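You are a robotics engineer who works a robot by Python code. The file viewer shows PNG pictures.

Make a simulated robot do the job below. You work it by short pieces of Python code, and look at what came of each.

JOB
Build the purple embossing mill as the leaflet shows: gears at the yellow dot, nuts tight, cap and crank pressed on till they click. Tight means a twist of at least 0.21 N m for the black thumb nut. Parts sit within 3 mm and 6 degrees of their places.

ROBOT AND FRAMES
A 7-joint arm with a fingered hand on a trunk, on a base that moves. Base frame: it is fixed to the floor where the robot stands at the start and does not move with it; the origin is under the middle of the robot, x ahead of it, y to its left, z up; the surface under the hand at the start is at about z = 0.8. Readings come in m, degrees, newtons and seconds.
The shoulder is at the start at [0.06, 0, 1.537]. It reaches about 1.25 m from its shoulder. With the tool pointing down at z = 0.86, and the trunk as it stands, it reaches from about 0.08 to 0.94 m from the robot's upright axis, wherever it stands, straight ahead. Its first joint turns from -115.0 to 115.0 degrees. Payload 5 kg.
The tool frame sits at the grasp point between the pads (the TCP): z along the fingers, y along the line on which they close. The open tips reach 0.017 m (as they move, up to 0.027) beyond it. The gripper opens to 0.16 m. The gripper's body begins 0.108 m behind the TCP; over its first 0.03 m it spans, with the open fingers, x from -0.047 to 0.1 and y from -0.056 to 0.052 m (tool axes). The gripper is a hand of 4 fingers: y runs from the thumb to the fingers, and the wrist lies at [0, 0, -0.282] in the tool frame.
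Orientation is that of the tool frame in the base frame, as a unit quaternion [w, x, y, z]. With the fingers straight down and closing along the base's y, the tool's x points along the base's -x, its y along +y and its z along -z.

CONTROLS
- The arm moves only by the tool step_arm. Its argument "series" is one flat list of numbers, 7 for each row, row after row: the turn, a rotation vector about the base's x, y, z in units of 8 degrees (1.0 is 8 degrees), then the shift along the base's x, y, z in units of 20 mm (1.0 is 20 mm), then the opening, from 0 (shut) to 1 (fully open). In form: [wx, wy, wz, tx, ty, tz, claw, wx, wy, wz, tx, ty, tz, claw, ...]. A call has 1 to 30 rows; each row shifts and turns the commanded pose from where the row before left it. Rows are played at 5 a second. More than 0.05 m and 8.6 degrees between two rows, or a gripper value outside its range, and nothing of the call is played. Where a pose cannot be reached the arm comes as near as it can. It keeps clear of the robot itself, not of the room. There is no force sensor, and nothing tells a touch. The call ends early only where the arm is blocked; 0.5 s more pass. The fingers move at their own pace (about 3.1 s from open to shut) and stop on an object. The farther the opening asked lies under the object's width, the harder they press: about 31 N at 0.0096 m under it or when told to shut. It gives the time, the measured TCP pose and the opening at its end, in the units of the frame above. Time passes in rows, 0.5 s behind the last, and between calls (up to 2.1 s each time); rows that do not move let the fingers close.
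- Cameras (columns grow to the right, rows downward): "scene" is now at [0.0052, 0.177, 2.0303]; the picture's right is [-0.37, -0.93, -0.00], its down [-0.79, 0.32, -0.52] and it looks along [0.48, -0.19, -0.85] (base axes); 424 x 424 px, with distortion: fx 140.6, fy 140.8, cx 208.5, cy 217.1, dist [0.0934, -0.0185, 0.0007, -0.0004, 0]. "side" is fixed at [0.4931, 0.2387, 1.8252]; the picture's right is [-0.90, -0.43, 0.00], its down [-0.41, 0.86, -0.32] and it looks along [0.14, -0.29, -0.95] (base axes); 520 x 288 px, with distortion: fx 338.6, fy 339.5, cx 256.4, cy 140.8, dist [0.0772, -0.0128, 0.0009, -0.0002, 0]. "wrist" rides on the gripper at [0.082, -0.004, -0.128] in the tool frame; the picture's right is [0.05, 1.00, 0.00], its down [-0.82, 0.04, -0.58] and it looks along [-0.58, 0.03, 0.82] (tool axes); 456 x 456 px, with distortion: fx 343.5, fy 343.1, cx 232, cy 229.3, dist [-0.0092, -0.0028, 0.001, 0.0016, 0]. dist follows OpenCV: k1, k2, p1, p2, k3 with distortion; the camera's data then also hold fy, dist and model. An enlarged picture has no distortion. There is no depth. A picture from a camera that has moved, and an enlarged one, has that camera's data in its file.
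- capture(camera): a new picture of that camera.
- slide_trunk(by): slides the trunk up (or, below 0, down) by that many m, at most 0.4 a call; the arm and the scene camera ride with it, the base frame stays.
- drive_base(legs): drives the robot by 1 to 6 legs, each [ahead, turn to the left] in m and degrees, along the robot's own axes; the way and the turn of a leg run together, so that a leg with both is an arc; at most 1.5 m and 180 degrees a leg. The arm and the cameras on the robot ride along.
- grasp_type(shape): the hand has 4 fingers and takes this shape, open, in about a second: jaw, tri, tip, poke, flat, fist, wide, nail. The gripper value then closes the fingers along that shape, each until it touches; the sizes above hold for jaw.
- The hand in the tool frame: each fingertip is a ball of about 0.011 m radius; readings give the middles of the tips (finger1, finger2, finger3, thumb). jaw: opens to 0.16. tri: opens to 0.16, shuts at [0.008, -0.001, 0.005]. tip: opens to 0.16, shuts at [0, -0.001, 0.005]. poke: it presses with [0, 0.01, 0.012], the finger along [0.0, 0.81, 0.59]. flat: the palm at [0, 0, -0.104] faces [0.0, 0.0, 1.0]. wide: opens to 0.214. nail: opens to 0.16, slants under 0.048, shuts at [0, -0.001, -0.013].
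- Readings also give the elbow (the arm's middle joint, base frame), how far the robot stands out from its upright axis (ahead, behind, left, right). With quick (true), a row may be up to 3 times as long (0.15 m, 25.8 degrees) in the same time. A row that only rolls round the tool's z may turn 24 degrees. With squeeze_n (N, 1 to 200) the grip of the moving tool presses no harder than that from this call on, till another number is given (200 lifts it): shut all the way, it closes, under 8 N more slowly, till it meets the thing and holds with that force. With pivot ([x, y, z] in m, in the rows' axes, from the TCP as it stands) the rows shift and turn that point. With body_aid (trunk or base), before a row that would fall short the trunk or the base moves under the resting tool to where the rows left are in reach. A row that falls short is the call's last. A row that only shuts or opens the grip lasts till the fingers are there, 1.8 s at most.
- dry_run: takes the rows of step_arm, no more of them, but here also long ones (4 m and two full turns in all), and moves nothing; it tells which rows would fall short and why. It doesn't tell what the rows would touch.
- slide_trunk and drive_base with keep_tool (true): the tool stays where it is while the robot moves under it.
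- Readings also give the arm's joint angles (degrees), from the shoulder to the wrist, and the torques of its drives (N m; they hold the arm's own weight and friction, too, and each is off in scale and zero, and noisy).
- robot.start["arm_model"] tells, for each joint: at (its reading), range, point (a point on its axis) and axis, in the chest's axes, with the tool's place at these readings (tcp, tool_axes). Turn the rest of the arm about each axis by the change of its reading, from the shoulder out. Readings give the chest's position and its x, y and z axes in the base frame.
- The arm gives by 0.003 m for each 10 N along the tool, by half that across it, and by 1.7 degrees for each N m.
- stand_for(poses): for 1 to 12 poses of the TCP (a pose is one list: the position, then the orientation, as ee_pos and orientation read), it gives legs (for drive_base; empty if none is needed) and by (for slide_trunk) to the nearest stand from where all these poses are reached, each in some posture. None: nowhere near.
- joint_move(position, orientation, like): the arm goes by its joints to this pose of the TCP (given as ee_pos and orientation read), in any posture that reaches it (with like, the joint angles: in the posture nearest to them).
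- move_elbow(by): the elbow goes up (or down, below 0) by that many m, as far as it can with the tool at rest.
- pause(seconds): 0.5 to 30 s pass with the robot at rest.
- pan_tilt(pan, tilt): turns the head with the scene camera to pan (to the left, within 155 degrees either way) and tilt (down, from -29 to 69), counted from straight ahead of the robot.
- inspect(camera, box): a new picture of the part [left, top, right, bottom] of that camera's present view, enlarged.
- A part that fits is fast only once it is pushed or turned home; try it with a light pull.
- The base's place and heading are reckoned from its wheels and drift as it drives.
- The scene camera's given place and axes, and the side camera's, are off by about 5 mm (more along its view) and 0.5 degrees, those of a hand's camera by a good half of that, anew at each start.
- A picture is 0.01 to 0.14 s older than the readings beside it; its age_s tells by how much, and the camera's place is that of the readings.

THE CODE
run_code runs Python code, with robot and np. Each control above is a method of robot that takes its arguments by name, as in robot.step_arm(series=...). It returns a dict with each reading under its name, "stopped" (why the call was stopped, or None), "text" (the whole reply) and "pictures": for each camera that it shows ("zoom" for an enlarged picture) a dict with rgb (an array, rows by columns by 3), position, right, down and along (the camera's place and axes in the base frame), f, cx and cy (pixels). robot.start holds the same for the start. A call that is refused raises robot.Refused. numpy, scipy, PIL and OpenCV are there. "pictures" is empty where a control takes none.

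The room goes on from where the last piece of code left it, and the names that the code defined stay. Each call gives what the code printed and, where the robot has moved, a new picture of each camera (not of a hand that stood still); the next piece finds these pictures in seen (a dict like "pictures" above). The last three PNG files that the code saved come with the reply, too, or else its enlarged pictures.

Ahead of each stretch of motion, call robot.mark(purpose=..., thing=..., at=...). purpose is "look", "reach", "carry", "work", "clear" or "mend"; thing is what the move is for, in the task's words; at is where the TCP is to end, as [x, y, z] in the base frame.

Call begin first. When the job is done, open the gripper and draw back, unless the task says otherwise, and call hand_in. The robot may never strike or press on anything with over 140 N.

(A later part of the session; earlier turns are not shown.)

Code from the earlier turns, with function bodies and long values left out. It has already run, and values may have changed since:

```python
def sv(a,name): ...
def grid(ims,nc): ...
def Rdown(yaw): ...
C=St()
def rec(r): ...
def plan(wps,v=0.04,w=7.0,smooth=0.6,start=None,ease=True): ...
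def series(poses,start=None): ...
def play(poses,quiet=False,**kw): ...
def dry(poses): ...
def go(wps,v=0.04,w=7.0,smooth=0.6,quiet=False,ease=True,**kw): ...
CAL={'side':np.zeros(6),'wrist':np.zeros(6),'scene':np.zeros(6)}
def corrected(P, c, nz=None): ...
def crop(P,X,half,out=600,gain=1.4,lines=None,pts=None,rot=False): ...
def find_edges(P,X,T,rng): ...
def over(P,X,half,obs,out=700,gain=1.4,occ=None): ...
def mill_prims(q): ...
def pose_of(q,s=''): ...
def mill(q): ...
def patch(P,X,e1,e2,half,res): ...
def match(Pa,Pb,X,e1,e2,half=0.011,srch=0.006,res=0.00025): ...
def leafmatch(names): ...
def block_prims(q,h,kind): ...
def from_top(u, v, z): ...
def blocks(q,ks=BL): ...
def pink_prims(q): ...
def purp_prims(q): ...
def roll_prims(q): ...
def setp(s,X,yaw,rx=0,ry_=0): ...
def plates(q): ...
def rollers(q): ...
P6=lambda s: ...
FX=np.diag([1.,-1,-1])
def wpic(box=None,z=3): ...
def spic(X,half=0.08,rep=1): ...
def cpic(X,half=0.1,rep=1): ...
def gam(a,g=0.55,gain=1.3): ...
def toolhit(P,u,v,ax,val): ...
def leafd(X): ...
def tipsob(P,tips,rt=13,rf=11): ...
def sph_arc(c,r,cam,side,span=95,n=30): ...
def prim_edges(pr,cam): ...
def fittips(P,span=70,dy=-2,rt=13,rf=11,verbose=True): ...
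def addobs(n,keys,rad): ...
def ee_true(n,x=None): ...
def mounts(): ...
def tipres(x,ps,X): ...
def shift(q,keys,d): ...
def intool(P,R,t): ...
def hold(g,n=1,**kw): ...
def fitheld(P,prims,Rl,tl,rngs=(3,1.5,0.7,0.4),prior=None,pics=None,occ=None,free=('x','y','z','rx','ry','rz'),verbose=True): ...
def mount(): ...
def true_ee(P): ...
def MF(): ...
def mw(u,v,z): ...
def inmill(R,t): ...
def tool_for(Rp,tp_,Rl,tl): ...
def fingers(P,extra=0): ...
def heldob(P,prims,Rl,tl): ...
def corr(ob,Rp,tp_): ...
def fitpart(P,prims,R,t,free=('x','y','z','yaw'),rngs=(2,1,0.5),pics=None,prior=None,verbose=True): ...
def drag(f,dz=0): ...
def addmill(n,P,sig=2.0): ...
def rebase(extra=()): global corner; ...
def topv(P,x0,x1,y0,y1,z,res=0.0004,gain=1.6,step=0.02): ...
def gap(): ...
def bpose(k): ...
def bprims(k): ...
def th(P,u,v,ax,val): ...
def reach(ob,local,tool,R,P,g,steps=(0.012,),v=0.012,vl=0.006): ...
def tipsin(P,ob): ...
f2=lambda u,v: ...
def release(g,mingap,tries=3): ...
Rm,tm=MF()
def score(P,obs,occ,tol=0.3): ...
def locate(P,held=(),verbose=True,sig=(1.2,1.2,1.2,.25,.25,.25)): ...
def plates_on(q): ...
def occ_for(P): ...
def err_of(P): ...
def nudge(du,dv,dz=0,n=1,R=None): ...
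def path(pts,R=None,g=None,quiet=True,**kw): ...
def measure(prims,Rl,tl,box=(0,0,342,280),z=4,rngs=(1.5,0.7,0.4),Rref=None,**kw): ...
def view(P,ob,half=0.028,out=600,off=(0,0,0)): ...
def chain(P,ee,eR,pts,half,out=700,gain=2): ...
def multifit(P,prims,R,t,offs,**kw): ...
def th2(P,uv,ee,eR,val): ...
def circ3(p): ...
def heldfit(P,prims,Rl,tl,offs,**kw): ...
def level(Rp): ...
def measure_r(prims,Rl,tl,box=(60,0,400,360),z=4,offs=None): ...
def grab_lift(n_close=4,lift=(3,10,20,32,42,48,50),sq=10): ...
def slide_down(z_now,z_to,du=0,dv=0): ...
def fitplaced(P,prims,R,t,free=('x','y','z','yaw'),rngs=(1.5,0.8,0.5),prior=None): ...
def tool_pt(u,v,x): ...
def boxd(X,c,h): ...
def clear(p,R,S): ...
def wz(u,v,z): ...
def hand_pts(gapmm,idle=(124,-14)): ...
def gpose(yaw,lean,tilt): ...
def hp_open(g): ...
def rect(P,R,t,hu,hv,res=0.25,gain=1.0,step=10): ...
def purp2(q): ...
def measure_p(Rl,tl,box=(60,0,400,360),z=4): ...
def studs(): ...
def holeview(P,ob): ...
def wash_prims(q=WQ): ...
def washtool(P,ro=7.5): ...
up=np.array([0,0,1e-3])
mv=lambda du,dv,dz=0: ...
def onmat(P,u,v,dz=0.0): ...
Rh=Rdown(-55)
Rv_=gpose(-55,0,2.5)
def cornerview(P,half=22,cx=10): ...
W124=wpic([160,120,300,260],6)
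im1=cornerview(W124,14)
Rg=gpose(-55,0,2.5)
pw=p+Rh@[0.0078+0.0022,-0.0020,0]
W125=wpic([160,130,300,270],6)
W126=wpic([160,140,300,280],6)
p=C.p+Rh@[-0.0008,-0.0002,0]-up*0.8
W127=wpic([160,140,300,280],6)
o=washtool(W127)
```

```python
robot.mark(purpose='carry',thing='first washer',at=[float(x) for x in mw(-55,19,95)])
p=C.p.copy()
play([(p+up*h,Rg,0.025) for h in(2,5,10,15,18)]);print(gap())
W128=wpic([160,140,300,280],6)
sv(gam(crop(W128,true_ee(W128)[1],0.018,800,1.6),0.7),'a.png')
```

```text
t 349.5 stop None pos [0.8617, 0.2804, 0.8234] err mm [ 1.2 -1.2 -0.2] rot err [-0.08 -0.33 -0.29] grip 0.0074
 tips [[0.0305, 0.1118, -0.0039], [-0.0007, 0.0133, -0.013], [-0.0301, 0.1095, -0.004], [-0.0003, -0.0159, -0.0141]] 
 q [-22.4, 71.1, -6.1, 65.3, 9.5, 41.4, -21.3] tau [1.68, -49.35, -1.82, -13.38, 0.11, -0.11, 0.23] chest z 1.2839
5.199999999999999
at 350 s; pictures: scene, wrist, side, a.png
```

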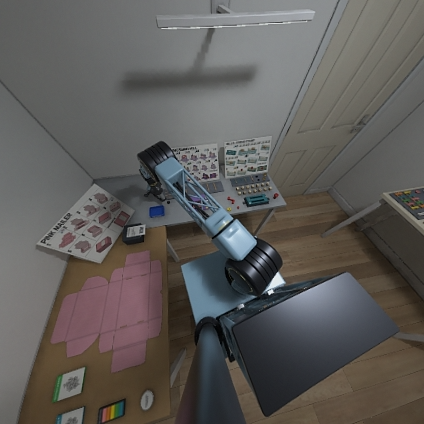

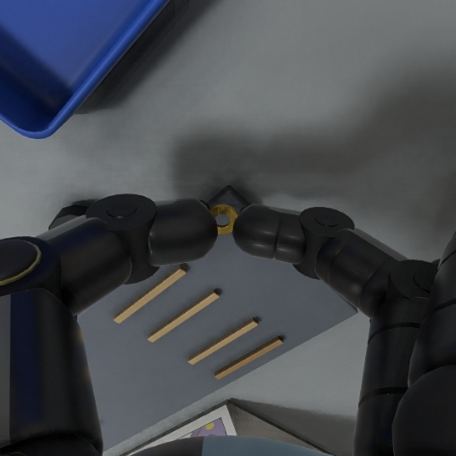

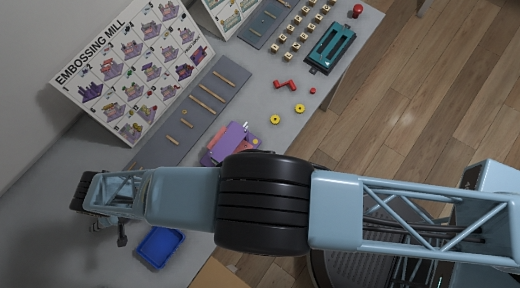

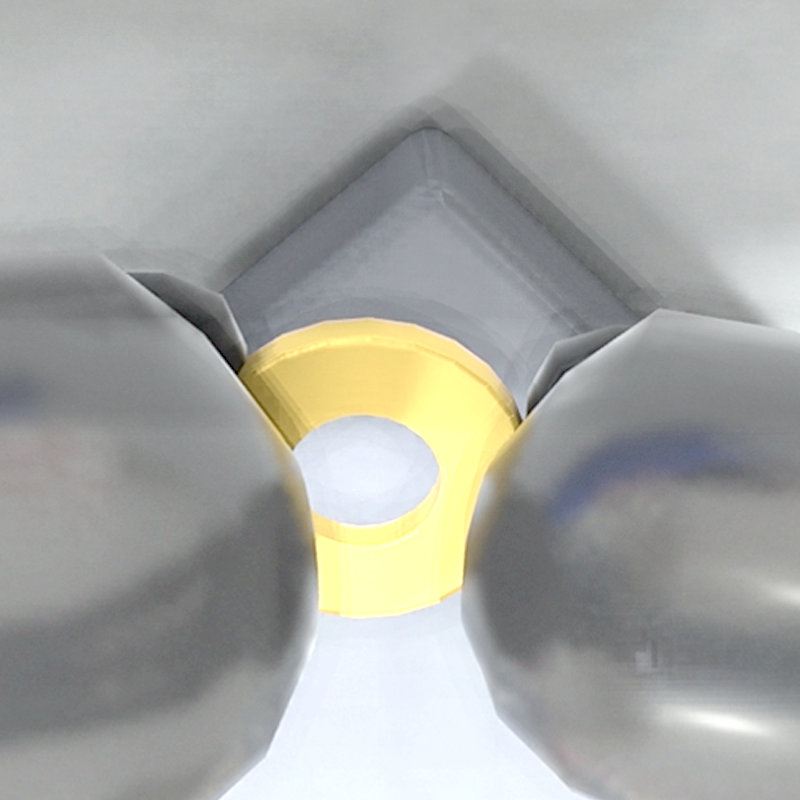

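```python
WQ=dict(ro=7.5,ri=3.45,t=1.6)
def wash2(q=WQ): return [('cyl',(0,0,q['t']/2),2,q['ro'],q['t']/2),('circ',(0,0,q['t']),2,q['ri'])]
def tipocc(P):
    eR,ee=true_ee(P);t=np.array(P.rd['fingertips'])*1000
    return [(eR,ee,[('ssph',t[1],11.6),('ssph',t[3],13.6),('ssph',t[1]+[0,7,-4],12),('ssph',t[3]+[0,-7,-4],14)])]
def heldwash(P,Rl,tl,zprior=0.5):
    best=[]
    for dx in(-1,0,1):
        for dy in(-0.7,0.7):
            R_,t_,o=fitheld(P,wash_prims(),Rl,tl+[dx,dy,0],rngs=(0.9,0.5,0.3),prior={'z':zprior,'rx':4,'ry':4},free=('x','y','z','rx','ry'),verbose=False);best.append((score(P,o,tipocc(P)),R_,t_,o))
    best.sort(key=lambda a:-a[0]);print([round(b[0]) for b in best],'washer in tool',np.round(best[0][2],2),'normal',np.round(best[0][1][:,2],3));return best[0][1:]
Rl=Rg.T@Rh@FX if False else Rg.T@np.eye(3);tl=np.array([-1.6,-1.7,-2.8])
Rl,tl,ob=heldwash(W128,Rl,tl)
sv(gam(over(W128,ob[0][1],0.015,ob,600,1.3),0.8),'b.png')
pT=mw(-55.15,19.25,98.3+6)-Rg@tl/1000;print(pT)
ps=plan([(C.p+[-0.004,-0.008,0.04],Rg,0.025,0.015),(C.p+[-0.04,-0.07,0.10],Rg,0.025),(pT+[0.015,0.025,0.022],Rg,0.025),(pT+[0,0,0.008],Rg,0.025,0.012),(pT,Rg,0.025,0.005)],v=0.028,smooth=0.9)
dry(ps);play(ps)
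W129=wpic([0,0,400,330],4);locate(W129,[]);
Z=wpic([180,170,280,270],6)
q=Z.R.copy();Z.p,Z.R=Z.p+(W129.p-corrected(W129,CAL['wrist'])[0]) if False else W129.p,W129.R
Rl,tl,ob=heldwash(Z,Rl,tl);print('washer in mill',inmill(*ob[0][:2])[0])
sv(gam(over(Z,ob[0][1],0.016,ob+studs(),800,1.3,occ=[]),0.8),'a.png')
```

```text
[24, 24, 24, 22, 21, 18] washer in tool [-1.58 -1.53 -2.77] normal [-0.02   0.021 -1.   ]
[0.72928466 0.05315412 0.91371101]
18 rows: every row is in reach
t 353.4 stop None pos [0.7308, 0.0528, 0.9139] err mm [ 1.5 -0.4  0.2] rot err [-0.18 -0.02 -0.18] grip 0.0059
 tips [[0.0305, 0.1118, -0.0039], [-0.0007, 0.0133, -0.013], [-0.0301, 0.1095, -0.004], [-0.0004, -0.0163, -0.0129]] 
 q [-6.8, 49.1, -3.6, 102.7, 8.6, 26.4, -38.1] tau [0.54, -39.5, -1.74, -9.11, 0.05, -0.16, 0.25] chest z 1.2858
locate scores [494, 494, 493] TCP-read [-0.75  0.05 -1.97] rot [-0.06  0.32  0.08]
[24, 24, 24, 24, 24, 14] washer in tool [-1.18 -1.6  -2.78] normal [-0.01  -0.06  -0.998]
washer in mill [-55.2194525   19.73266293 102.53796984]
at 353 s; pictures: scene, wrist, side, b.png, a.png
```

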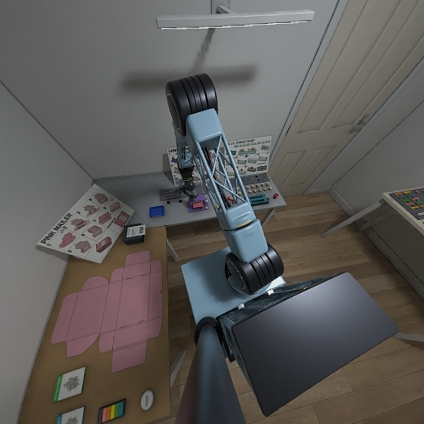

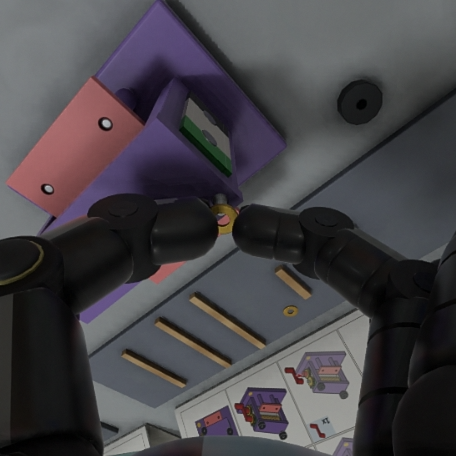

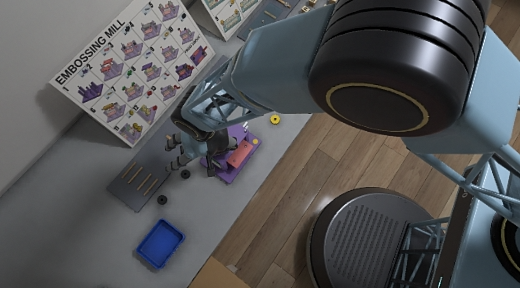

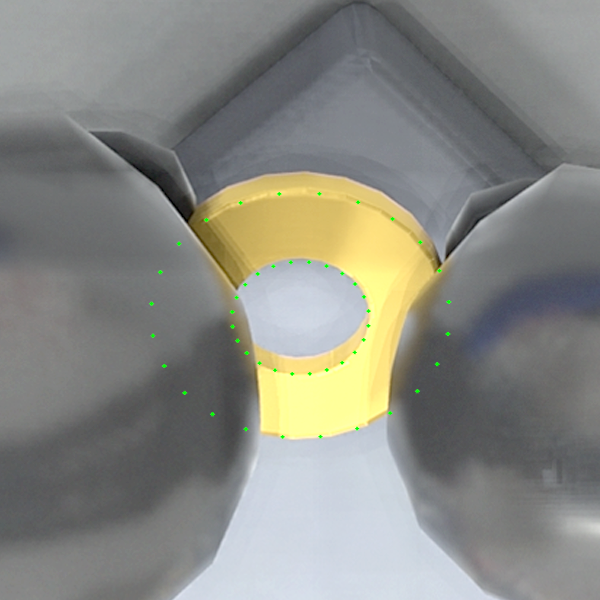

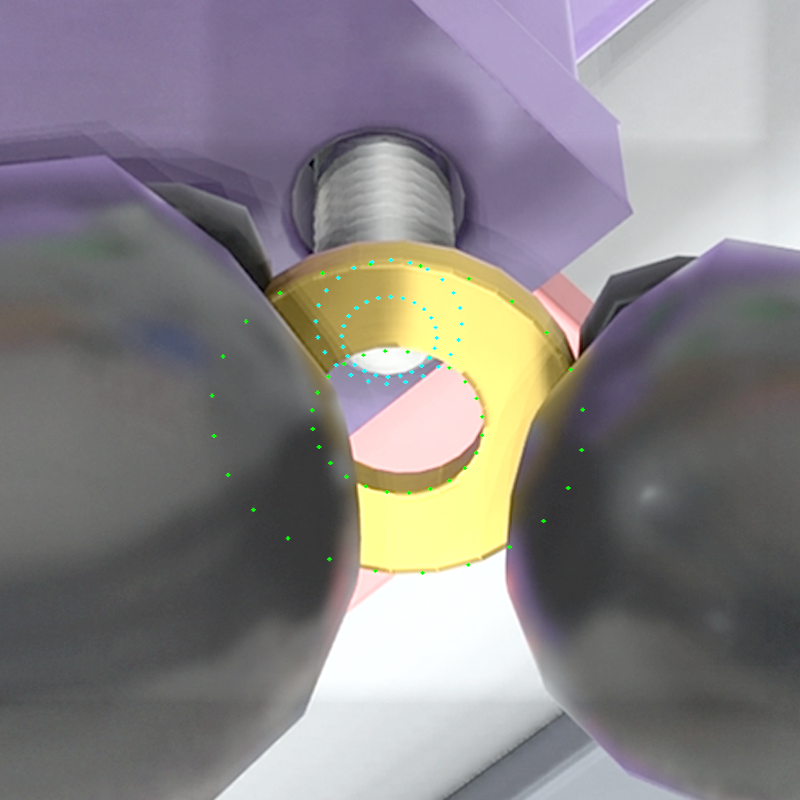

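```python
def washcheck(Rl,tl):
    P=wpic([0,0,400,330],4);locate(P,[],verbose=False)
    Z=wpic([180,170,280,270],6);Z.p,Z.R=P.p,P.R
    Rl,tl,ob=heldwash(Z,Rl,tl);print('washer in mill',np.round(inmill(*ob[0][:2])[0],2))
    sv(gam(over(Z,ob[0][1],0.014,ob+studs(),700,1.3,occ=[]),0.8),'a.png');return Rl,tl,ob
path([(0,-0.3,-2),(0,-0.4,-3.6)])
Rl,tl,ob=washcheck(Rl,tl)
```

```text
[20, 19, 19, 19, 14, 13] washer in tool [-1.05 -1.65 -2.79] normal [-0.023 -0.073 -0.997]
washer in mill [-55.45  19.53  98.8 ]
at 354 s; pictures: scene, wrist, side, a.png
```

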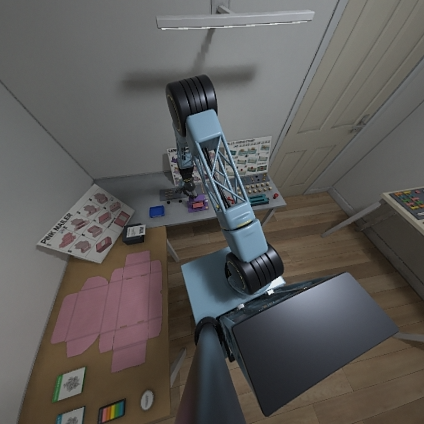

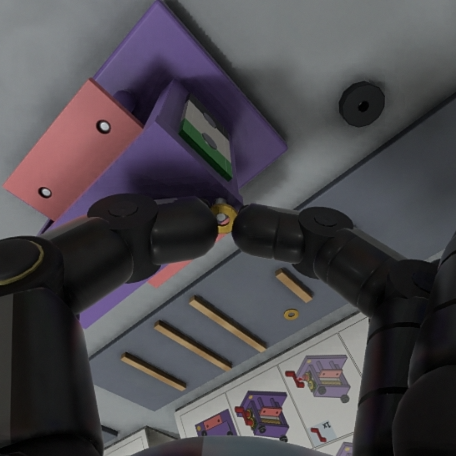

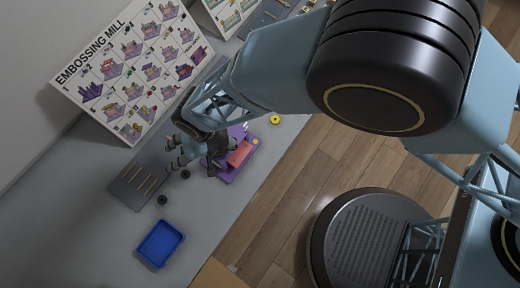

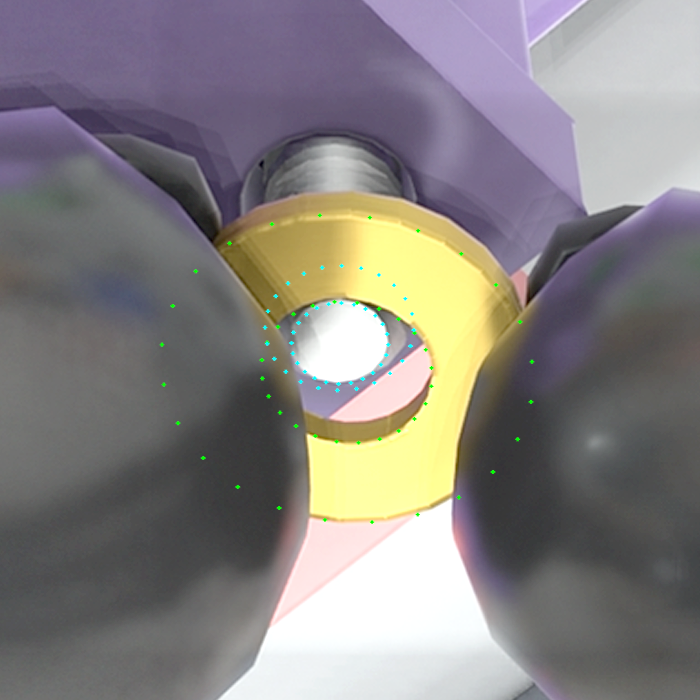

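```python
path([(0.3,-0.3,-1.3),(0.3,-0.3,-3),(0.3,-0.3,-4.4)])
Rl,tl,ob=washcheck(Rl,tl)
```

```text
[16, 16, 16, 16, 11, 8] washer in tool [-0.07 -1.18 -2.87] normal [ 0.095 -0.093 -0.991]
washer in mill [-55.8   18.58  94.23]
at 355 s; pictures: scene, wrist, side, a.png
```

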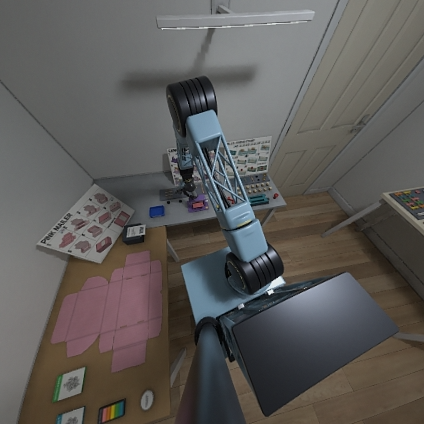

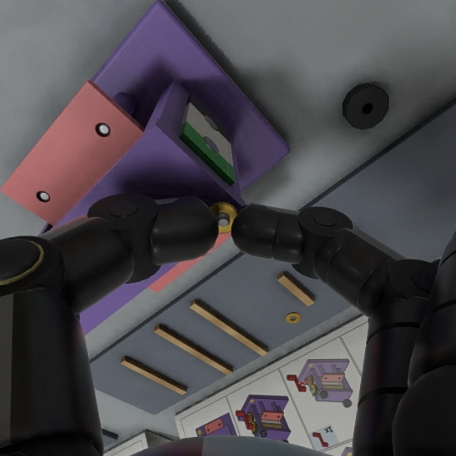

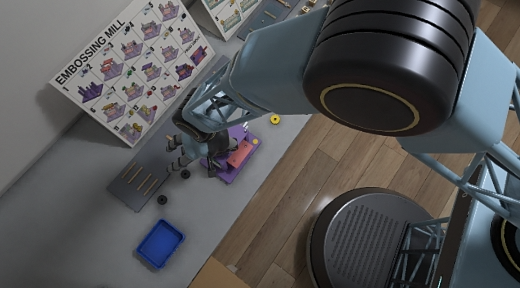

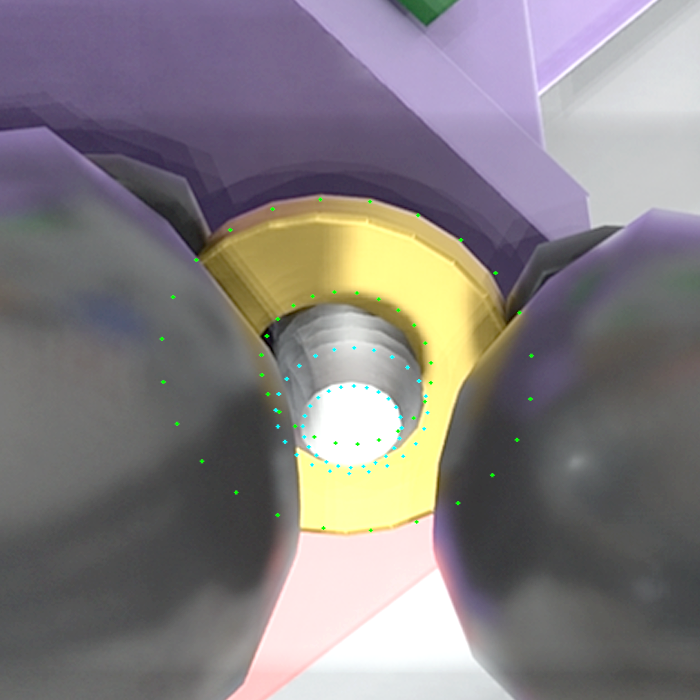

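```python
robot.mark(purpose='clear',thing='first washer',at=[float(x) for x in C.p+up*25])
p=C.p-up*1.2
play([(p,Rg,0.025),(p,Rg,0.11),(p+up*1,Rg,0.11),(p+up*7,Rg,0.11),(p+up*15,Rg,0.11),(p+up*21,Rg,0.11)])
Z=wpic([180,130,290,250],6)
sv(gam(crop(Z,mw(-55.15,19.25,90),0.016,600,1.3),0.8),'a.png')
Rd=gpose(-10,0,5)
cF=mw(-302,238,0);cF[2]=0.8075
print(robot.dry_run(series=series([(mw(-60,210,60),Rd,0.02),(np.r_[mw(-275,208,0)[:2],0.806],Rd,0.02),(np.r_[mw(-270,206,0)[:2],0.812],gpose(-145,0,2.5),0.02),(cF,gpose(-145,0,2.5),0.02)]))['text'][:600])
```

```text
t 357.6 stop None pos [0.729, 0.052, 0.925] err mm [ 0.5 -1.  -0.5] rot err [-0.28  0.03 -0.19] grip 0.0177
 tips [[0.0299, 0.1247, -0.0136], [0.0001, 0.0188, -0.0117], [-0.0301, 0.1221, -0.0117], [-0.0003, -0.0219, -0.0142]] 
 q [-6.8, 47.9, -3.7, 103.2, 8.4, 27.0, -37.9] tau [0.08, -40.12, -1.01, -10.17, 0.01, -0.03, 0.3] chest z 1.2858
would fall short: row 4 (row 4: the arm is stretched; short by 0.015 m and 0.0 degrees; the last pose is in reach with the trunk moved by -0.1 m; with body_aid the robot looks for a place from which the rows are in reach)
fingertips at the last pose, as now bent (base frame): [[1.082, 0.173, 0.826], [0.998, 0.242, 0.819], [1.032, 0.14, 0.824], [0.974, 0.275, 0.819]]
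at 358 s; pictures: scene, wrist, side, a.png
```

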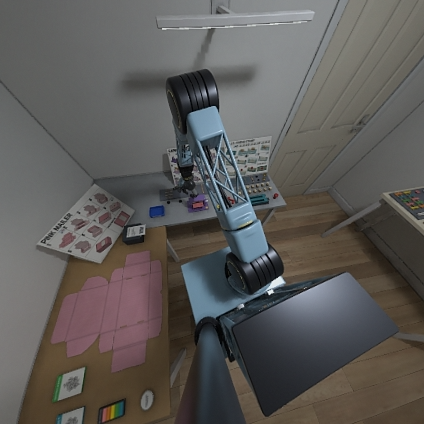

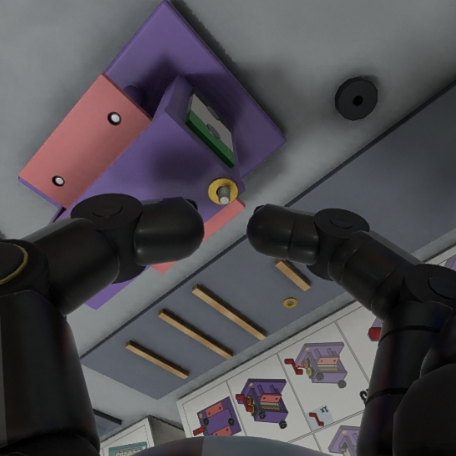

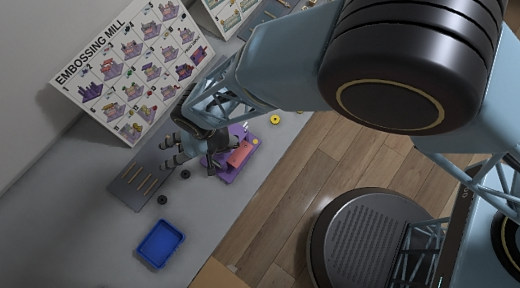

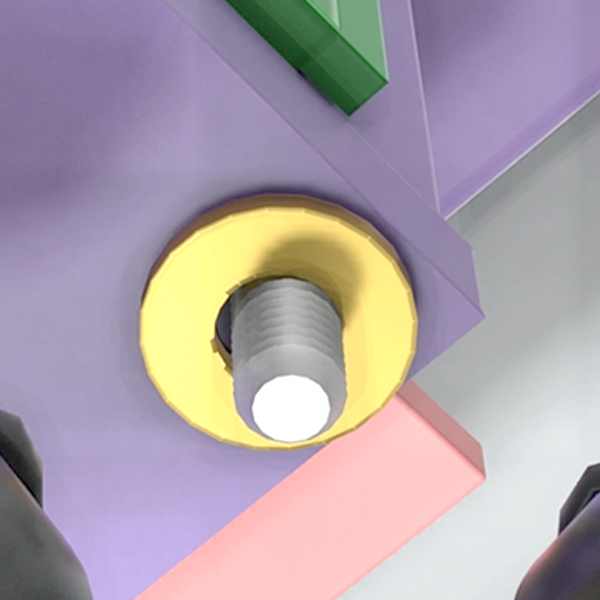

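```python
Rg=gpose(-15,0,5.5)
w2=mw(23.0,206,0);w2[2]=0.8075
robot.mark(purpose='reach',thing='second washer (to slide it to the corner of the mat)',at=[float(x) for x in w2])
ps=plan([(np.array([0.79,0.01,0.925]),gpose(-35,0,4),0.06),(w2+[-0.012,0.005,0.06],Rg,0.02),(w2+up*22,Rg,0.02,0.012),(w2+up*9,Rg,0.02,0.005)],v=0.025,w=6)
dry(ps);print([round(1000*min(leafd(p+R@np.array([x,y,z])) for x,y,z in((-0.03,0.124,-0.0145),(-0.03,0.095,-0.06)))-12) for p,R,g in ps])
play(ps,squeeze_n=5)
W130=wpic([130,90,330,290],5);wpos=w2.copy();o=washtool(W130)
eR,ee=true_ee(W130);c=ee.copy();c[2]=o[0][1][2]+0.007
sv(rect(W130,Rm,c,40,30,0.1,1.8,5),'a.png');print(Rm.T@(o[0][1]-ee)*1000)
```

```text
17 rows: every row is in reach
[164, 155, 146, 136, 121, 105, 89, 73, 58, 46, 38, 29, 22, 19, 17, 16, 15]
t 361.5 stop None pos [0.9011, -0.0586, 0.8174] err mm [ 1.5 -0.9  0.9] rot err [-0.17  0.07 -0.3 ] grip 0.0044
 tips [[0.0306, 0.119, -0.0092], [0.0, 0.0128, -0.0121], [-0.0301, 0.1242, -0.014], [0.0002, -0.0144, -0.0141]] 
 q [10.2, 72.4, 8.6, 64.3, -4.3, 42.9, -79.2] tau [0.3, -50.34, 2.72, -12.15, 0.27, 0.02, 0.2] chest z 1.2869
scores [44, 44, 44, 12, 12, 12, 12, 12, 10] shift [0.34 2.77 0.95]
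washer [ 0.8999 -0.0549  0.8085] in tool [3.31 1.87 8.97]
[-3.0064861  -3.01196545 -8.75898865]
at 362 s; pictures: scene, wrist, side, a.png
```

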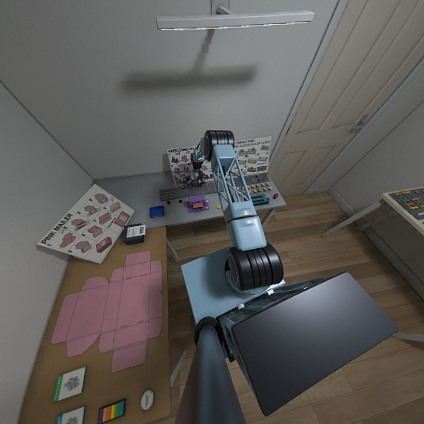

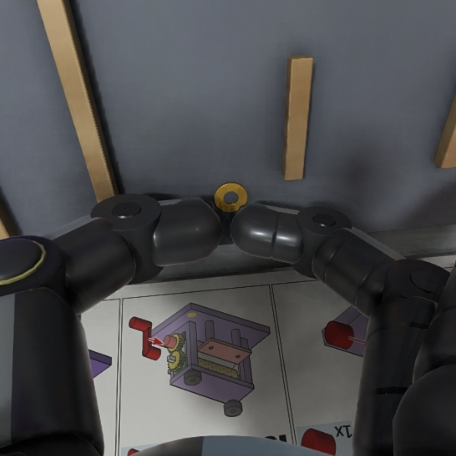

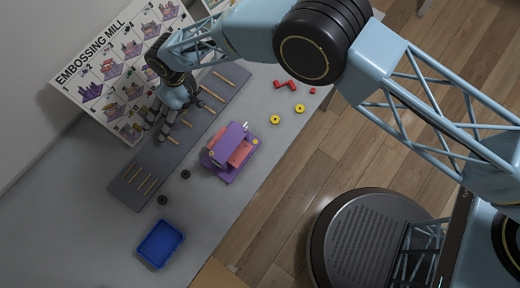

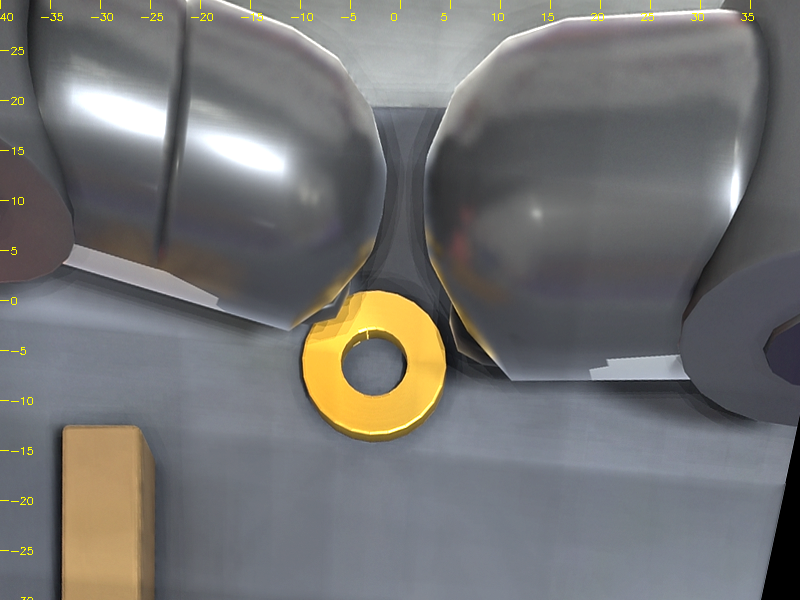

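```python
robot.mark(purpose='work',thing='second washer (slide it to the corner of the mat)',at=[float(x) for x in mw(-298,120,-3)])
p=C.p+Rdown(-15)@[0.0033,0.0026,0]-up*11.6;print(Rm.T@(p-tm)*1000-[0,130,0])
Rd=gpose(-10,0,5.5)
ps=[(p+up*8,Rg,0.02),(p+up*4.5,Rg,0.02),(p+up*1.5,Rg,0.02),(p,Rg,0.02)]+plan([(p+mv(-24,3.3),Rg,0.02,0.006),(p+mv(-45,3.9),Rd,0.02,0.01),(p+mv(-118,4.8),Rd,0.02,0.012)],start=(p,Rg,0.02))
play(ps)
W131=wpic([130,130,330,290],5)
sv(gam(crop(W131,true_ee(W131)[1],0.025,600,1.3),0.7),'a.png');print(Rm.T@(C.p-tm)*1000-[0,130,0])
```

```text
[20.11077148 72.95726488 -7.04826358]
t 365.7 stop None pos [0.9239, 0.0585, 0.8091] err mm [ 2.1 -2.7  4.2] rot err [ 0.01 -0.2  -0.23] grip 0.0038
 tips [[0.0294, 0.1249, -0.0152], [-0.0001, 0.0123, -0.011], [-0.0301, 0.1242, -0.014], [0.0006, -0.0135, -0.0142]] 
 q [2.4, 75.6, 9.6, 58.2, -5.4, 45.4, -76.1] tau [-0.15, -43.2, 3.71, -9.94, 0.36, -0.14, 0.19] chest z 1.2871
[-97.88922852  77.75726488  -7.04826358]
at 366 s; pictures: scene, wrist, side, a.png
```

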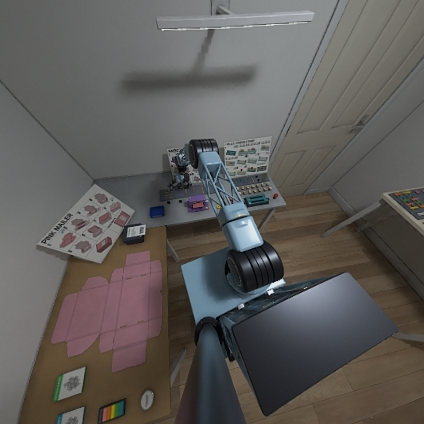

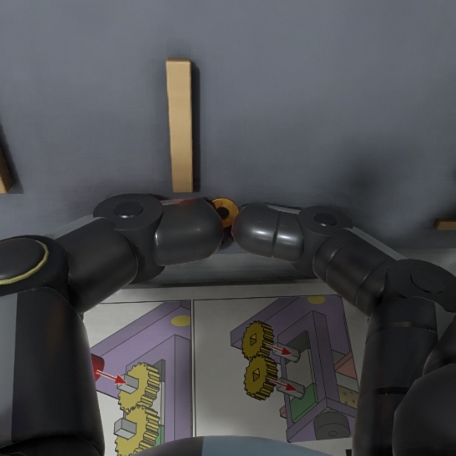

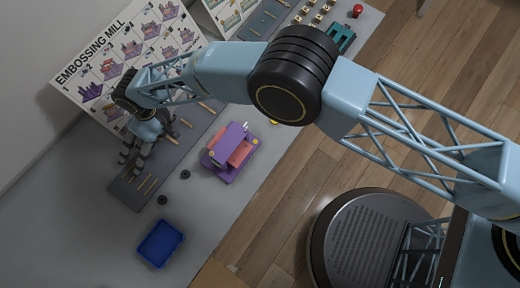

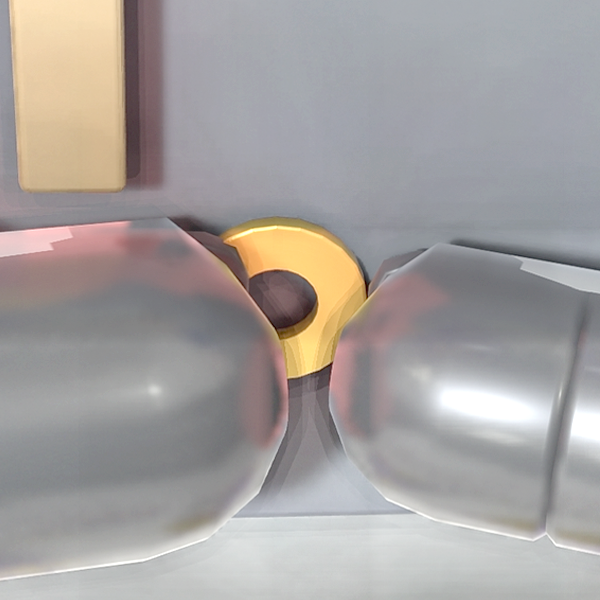

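```python
z0=C.p[2];a=Rm.T@(C.p-tm)*1000-[0,130,0]
s=np.linspace(0,1,400);U=a[0]+(-186-a[0])*s;V=a[1]+(16.0-a[1])*(3*s**2-2*s**3)
hd=np.degrees(np.arctan2(-np.gradient(V),-np.gradient(U)))
cost=np.r_[0,np.cumsum(np.maximum(np.hypot(np.diff(U),np.diff(V))/9,np.abs(np.diff(hd))/7))]
n=int(np.ceil(cost[-1]));idx=[np.searchsorted(cost,cost[-1]*(i+1)/n-1e-9) for i in range(n)]
ps=[(np.r_[mw(U[i],V[i]+130,0)[:2],z0+0.0008*s[i]],gpose(-10+hd[i],0,5.5),0.02) for i in idx]
dry(ps);play(ps)
W132=wpic([130,130,400,290],4)
eR,ee=true_ee(W132);c=ee+mv(-15,0);c[2]=ee[2]+0.0035
sv(rect(W132,Rm,c,45,30,0.1,2.0,5),'a.png');print(Rm.T@(C.p-tm)*1000-[0,130,0],Rm.T@(ee-tm)*1000-[0,130,0])
```

```text
18 rows: every row is in reach
t 370.1 stop None pos [0.8758, 0.1574, 0.8065] err mm [-0.  -1.   0.8] rot err [-0.1  -0.11  0.16] grip 0.0034
 tips [[0.0294, 0.1249, -0.0152], [-0.0001, 0.0117, -0.0122], [-0.0301, 0.1242, -0.014], [0.0006, -0.0135, -0.0142]] 
 q [-4.4, 71.6, 8.7, 67.7, -4.9, 39.3, -69.6] tau [-2.22, -47.22, 4.01, -11.67, 0.51, -1.03, 0.24] chest z 1.2871
[-185.99848151   16.00505443   -6.31883253] [-183.2879805    18.33322476   -4.7634227 ]
at 370 s; pictures: scene, wrist, side, a.png
```

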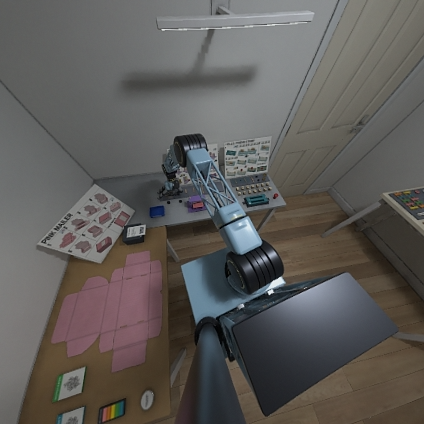

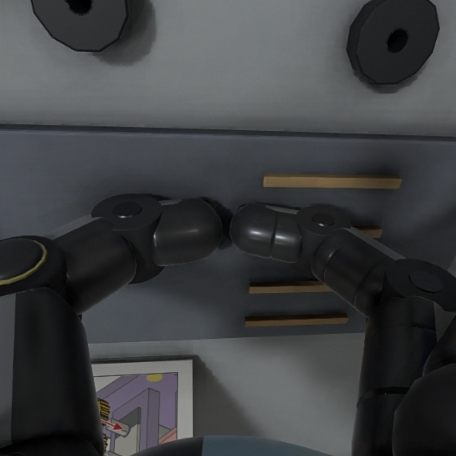

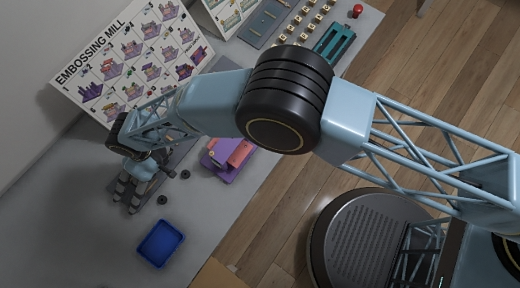

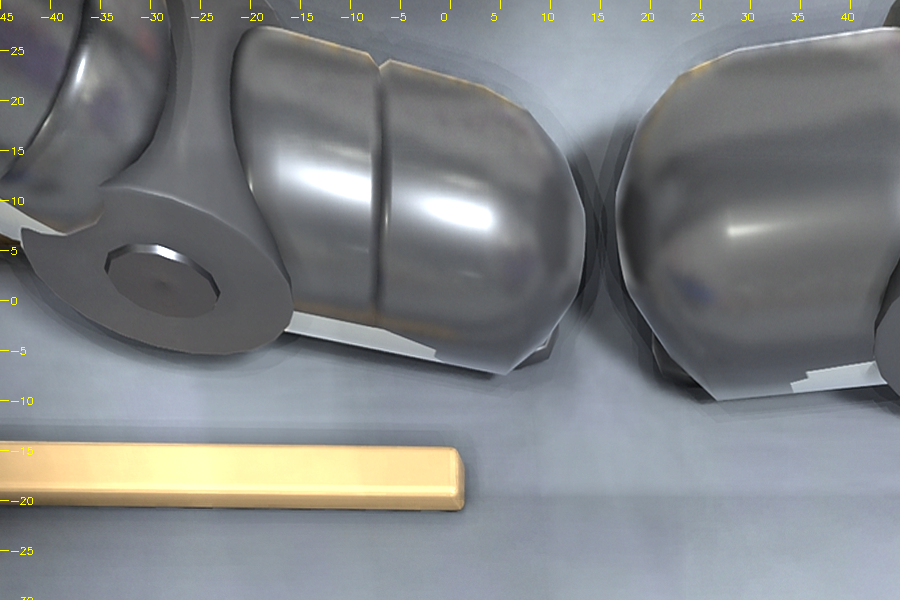

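```python
SD=spic([0.89,0.11,0.81],0.10);SC=cpic([0.89,0.11,0.81],0.12,2)
c=mw(-140,175,0);c[2]=0.808
P=wpic([0,100,300,400],3)
sv(grid([rect(SD,Rm,c,80,65,0.3,1.6,20),rect(SC,Rm,c,80,65,0.3,1.6,20),rect(P,Rm,c,80,65,0.3,2,20)],3),'a.png')
```

```text
at 370 s; pictures: a.png
```

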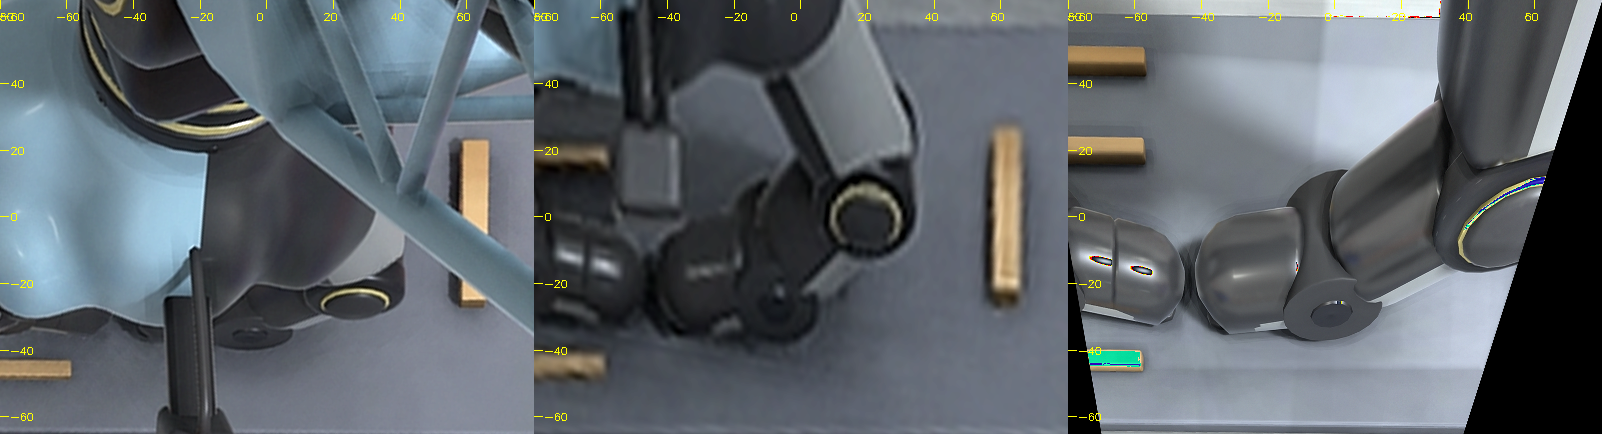

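```python
robot.mark(purpose='mend',thing='second washer (slipped from under the fingertips)',at=[float(x) for x in mw(-145,175,15)])
go([(C.p+up*12,None,0.02,0.008),(np.r_[mw(-148,130+52,0)[:2],0.828],gpose(15,0,5.5),0.02)],v=0.015,w=7)
W133=wpic([100,80,360,330],3)
eR,ee=true_ee(W133);c=mw(-140,175,0);c[2]=0.809
sv(rect(W133,Rm,c,60,50,0.15,1.8,10),'a.png')
```

```text
t 372.1 stop None pos [0.9057, 0.1143, 0.829] err mm [ 0.8 -0.6  1. ] rot err [ 0.07 -0.13 -0.16] grip 0.0042
 tips [[0.0294, 0.1249, -0.0152], [-0.0003, 0.0128, -0.0122], [-0.0301, 0.1242, -0.014], [-0.0002, -0.0152, -0.0137]] 
 q [0.7, 73.8, 13.7, 60.0, -10.4, 48.1, -94.5] tau [0.03, -50.39, 3.19, -12.42, 0.36, 0.21, 0.19] chest z 1.288
at 372 s; pictures: scene, wrist, side, a.png
```

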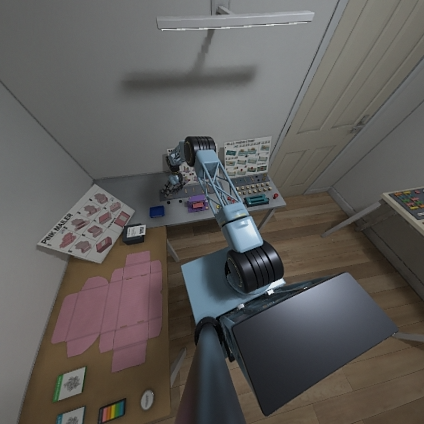

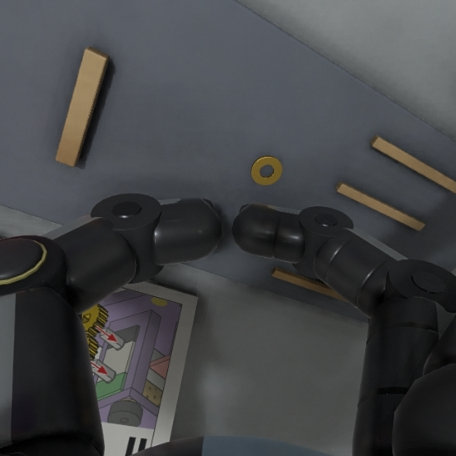

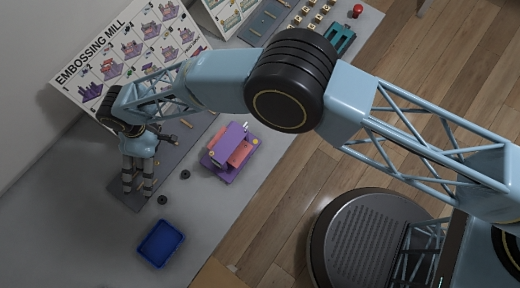

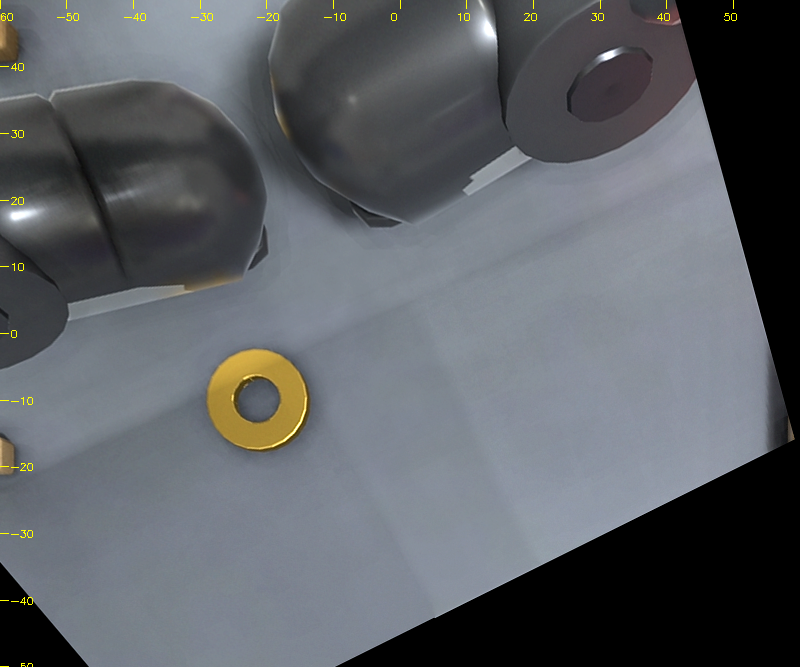

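```python
wpos=mw(-161.5,165,0);wpos[2]=0.8075;o=washtool(W133);wpos=o[0][1].copy()
d=wpos-W133.p;wpos=W133.p+d*(0.8075-W133.p[2])/d[2]
P=wpic([300,110,456,260],3)
sv(rect(P,Rm,np.r_[wpos[:2],0.8115]+mv(-50,-15),40,30,0.1,1.8,5),'b.png')
Ra=gpose(35,0,5.5)
off=C.p-ee;p=wpos+np.r_[off[:2],0]+Rdown(35)@[0,0.0015,0];p[2]=0.805
robot.mark(purpose='work',thing='second washer (slide it to the corner of the mat)',at=[float(x) for x in mw(-298,120,-3)])
go([(p+up*14,Ra,0.02),(p+up*8,Ra,0.02,0.005)],v=0.012,w=7)
W134=wpic([160,140,300,290],6);o=washtool(W134)
sv(gam(crop(W134,true_ee(W134)[1]-up*3,0.018,500,1.3),0.7),'a.png')
```

```text
scores [48, 48, 48, 48, 48, 48, 48, 48, 12] shift [ 0.24  0.07 -0.3 ]
washer [0.8907 0.1312 0.8072] in tool [10.48 18.65 23.63]
t 373.7 stop None pos [0.8885, 0.1323, 0.8121] err mm [ 0.  -1.2 -0.9] rot err [-0.04 -0.18 -0.17] grip 0.0042
 tips [[0.0294, 0.1249, -0.0152], [-0.0003, 0.0128, -0.0122], [-0.0301, 0.1242, -0.014], [-0.0002, -0.0152, -0.0137]] 
 q [1.0, 75.1, 17.1, 60.6, -15.9, 48.8, -109.9] tau [0.72, -50.69, 3.91, -11.5, 0.44, 0.04, 0.27] chest z 1.288
scores [27, 27, 27, 27, 27, 27, 11, 7, 6] shift [-0.62  1.33 -0.54]
washer [0.8899 0.1324 0.807 ] in tool [-0.38 -1.45  4.58]
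at 374 s; pictures: scene, wrist, side, b.png, a.png
```

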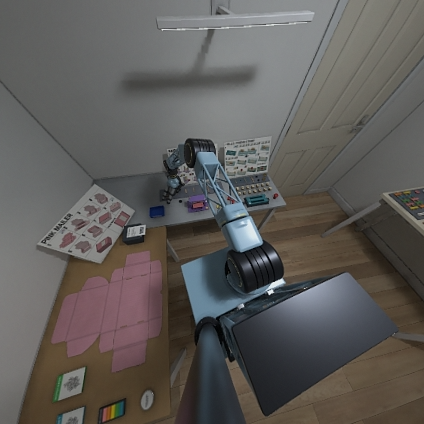

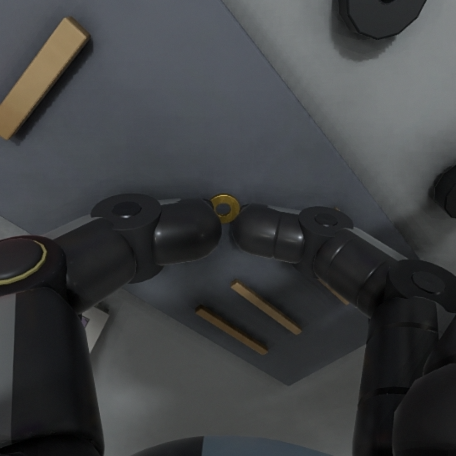

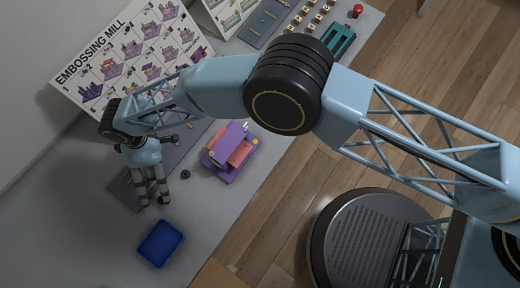

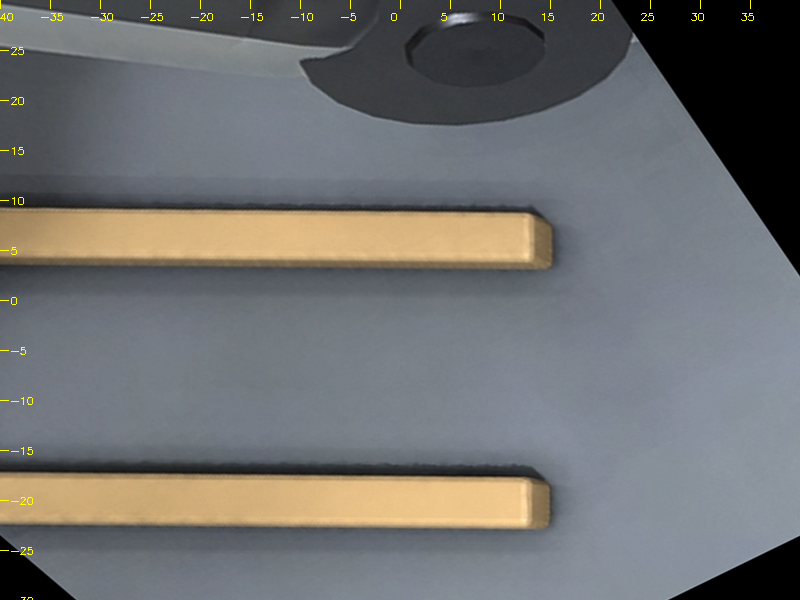

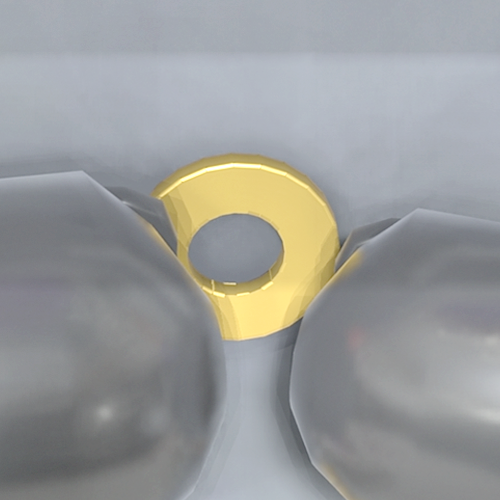

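```python
p=C.p-up*7.7+Rdown(35)@[-0.0003,0,0];yv=lambda a,l:Rdown(a)@[0,l/1000,0]
ps=[(p+up*4,Ra,0.02),(p+up*1,Ra,0.02),(p,Ra,0.02)]+[(p+yv(35,l),Ra,0.02) for l in(2,7,13,19,24,26.5)]
q=p+yv(35,26.5)-yv(35,2)
for a in(28,20.5,13,5.5,-2,-8,-10):
    q=q+yv(a+3,0.9);ps.append((q+yv(a,2),gpose(a,0,5.5),0.02))
play(ps)
W135=wpic([130,130,400,290],4)
eR,ee=true_ee(W135);c=ee+mv(-15,0);c[2]=ee[2]+0.0035
sv(rect(W135,Rm,c,45,30,0.1,2.0,5),'a.png');print(Rm.T@(C.p-tm)*1000-[0,130,0],Rm.T@(ee-tm)*1000-[0,130,0])
```

```text
t 377.2 stop None pos [0.8755, 0.1605, 0.8085] err mm [ 1.5 -1.2  3.2] rot err [-0.12 -0.3  -0.24] grip 0.0047
 tips [[0.0294, 0.1249, -0.0152], [0.0001, 0.0116, -0.012], [-0.0301, 0.1242, -0.014], [0.0001, -0.0145, -0.0138]] 
 q [-5.0, 71.4, 7.9, 67.9, -3.9, 39.0, -69.4] tau [1.35, -42.73, 2.89, -9.58, 0.29, 0.17, 0.03] chest z 1.2866
[-188.9358435    13.63054544   -6.7459552 ] [-187.64054458   15.98874309   -4.56029082]
at 377 s; pictures: scene, wrist, side, a.png
```

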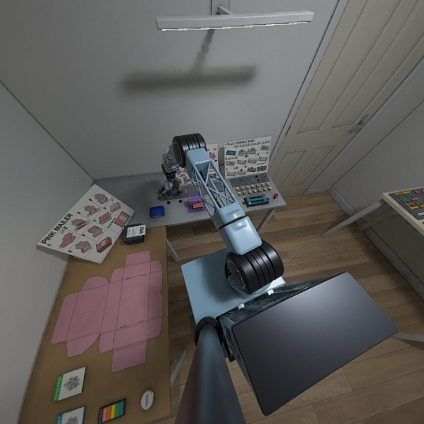

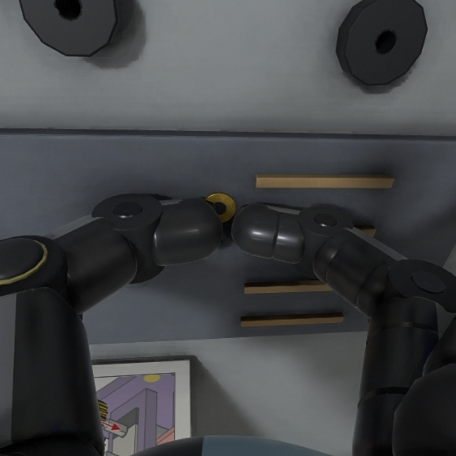

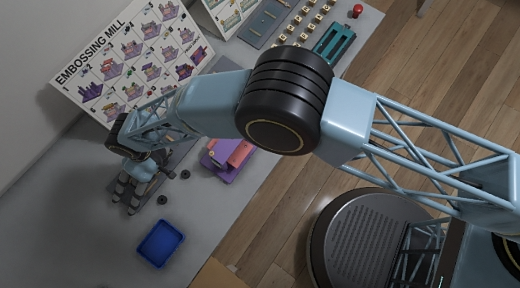

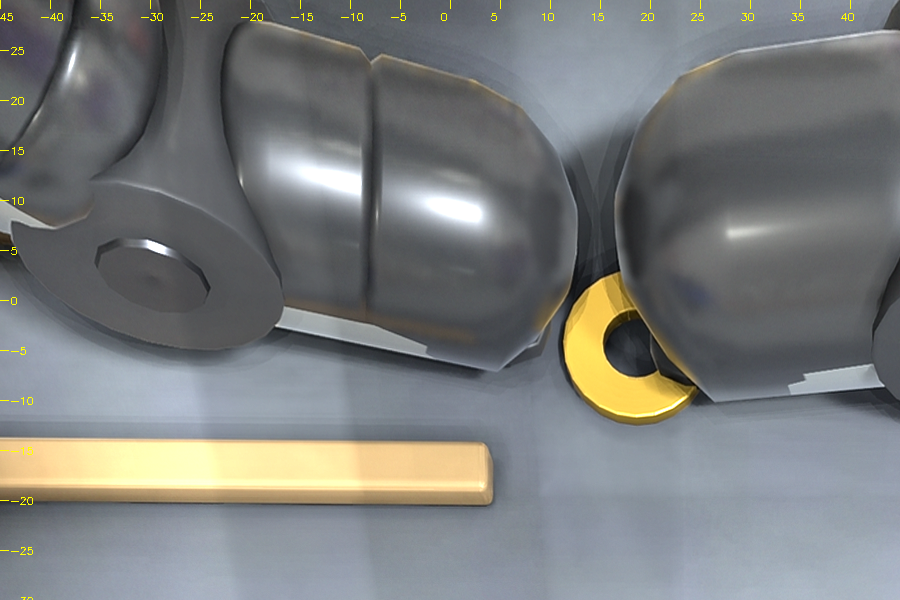

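```python
Rd=gpose(-10,0,5.5);p=C.p.copy()
ps=[(p+mv(0.3,-1.6),Rd,0.02),(p+mv(0,-2.9),Rd,0.02),(p+mv(-2,-3.0),Rd,0.02),(p+mv(-7,-2.9),Rd,0.02),(p+mv(-15,-2.8),Rd,0.02),(p+mv(-22,-2.7),Rd,0.02),(p+mv(-25,-2.7),Rd,0.02)]
play(ps,quiet=True)
W136=wpic([170,150,290,270],5)
eR,ee=true_ee(W136);c=ee.copy();c[2]=ee[2]+0.001
sv(rect(W136,Rm,c,22,18,0.08,2.0,5),'a.png')
```

```text
at 379 s; pictures: scene, wrist, side, a.png
```

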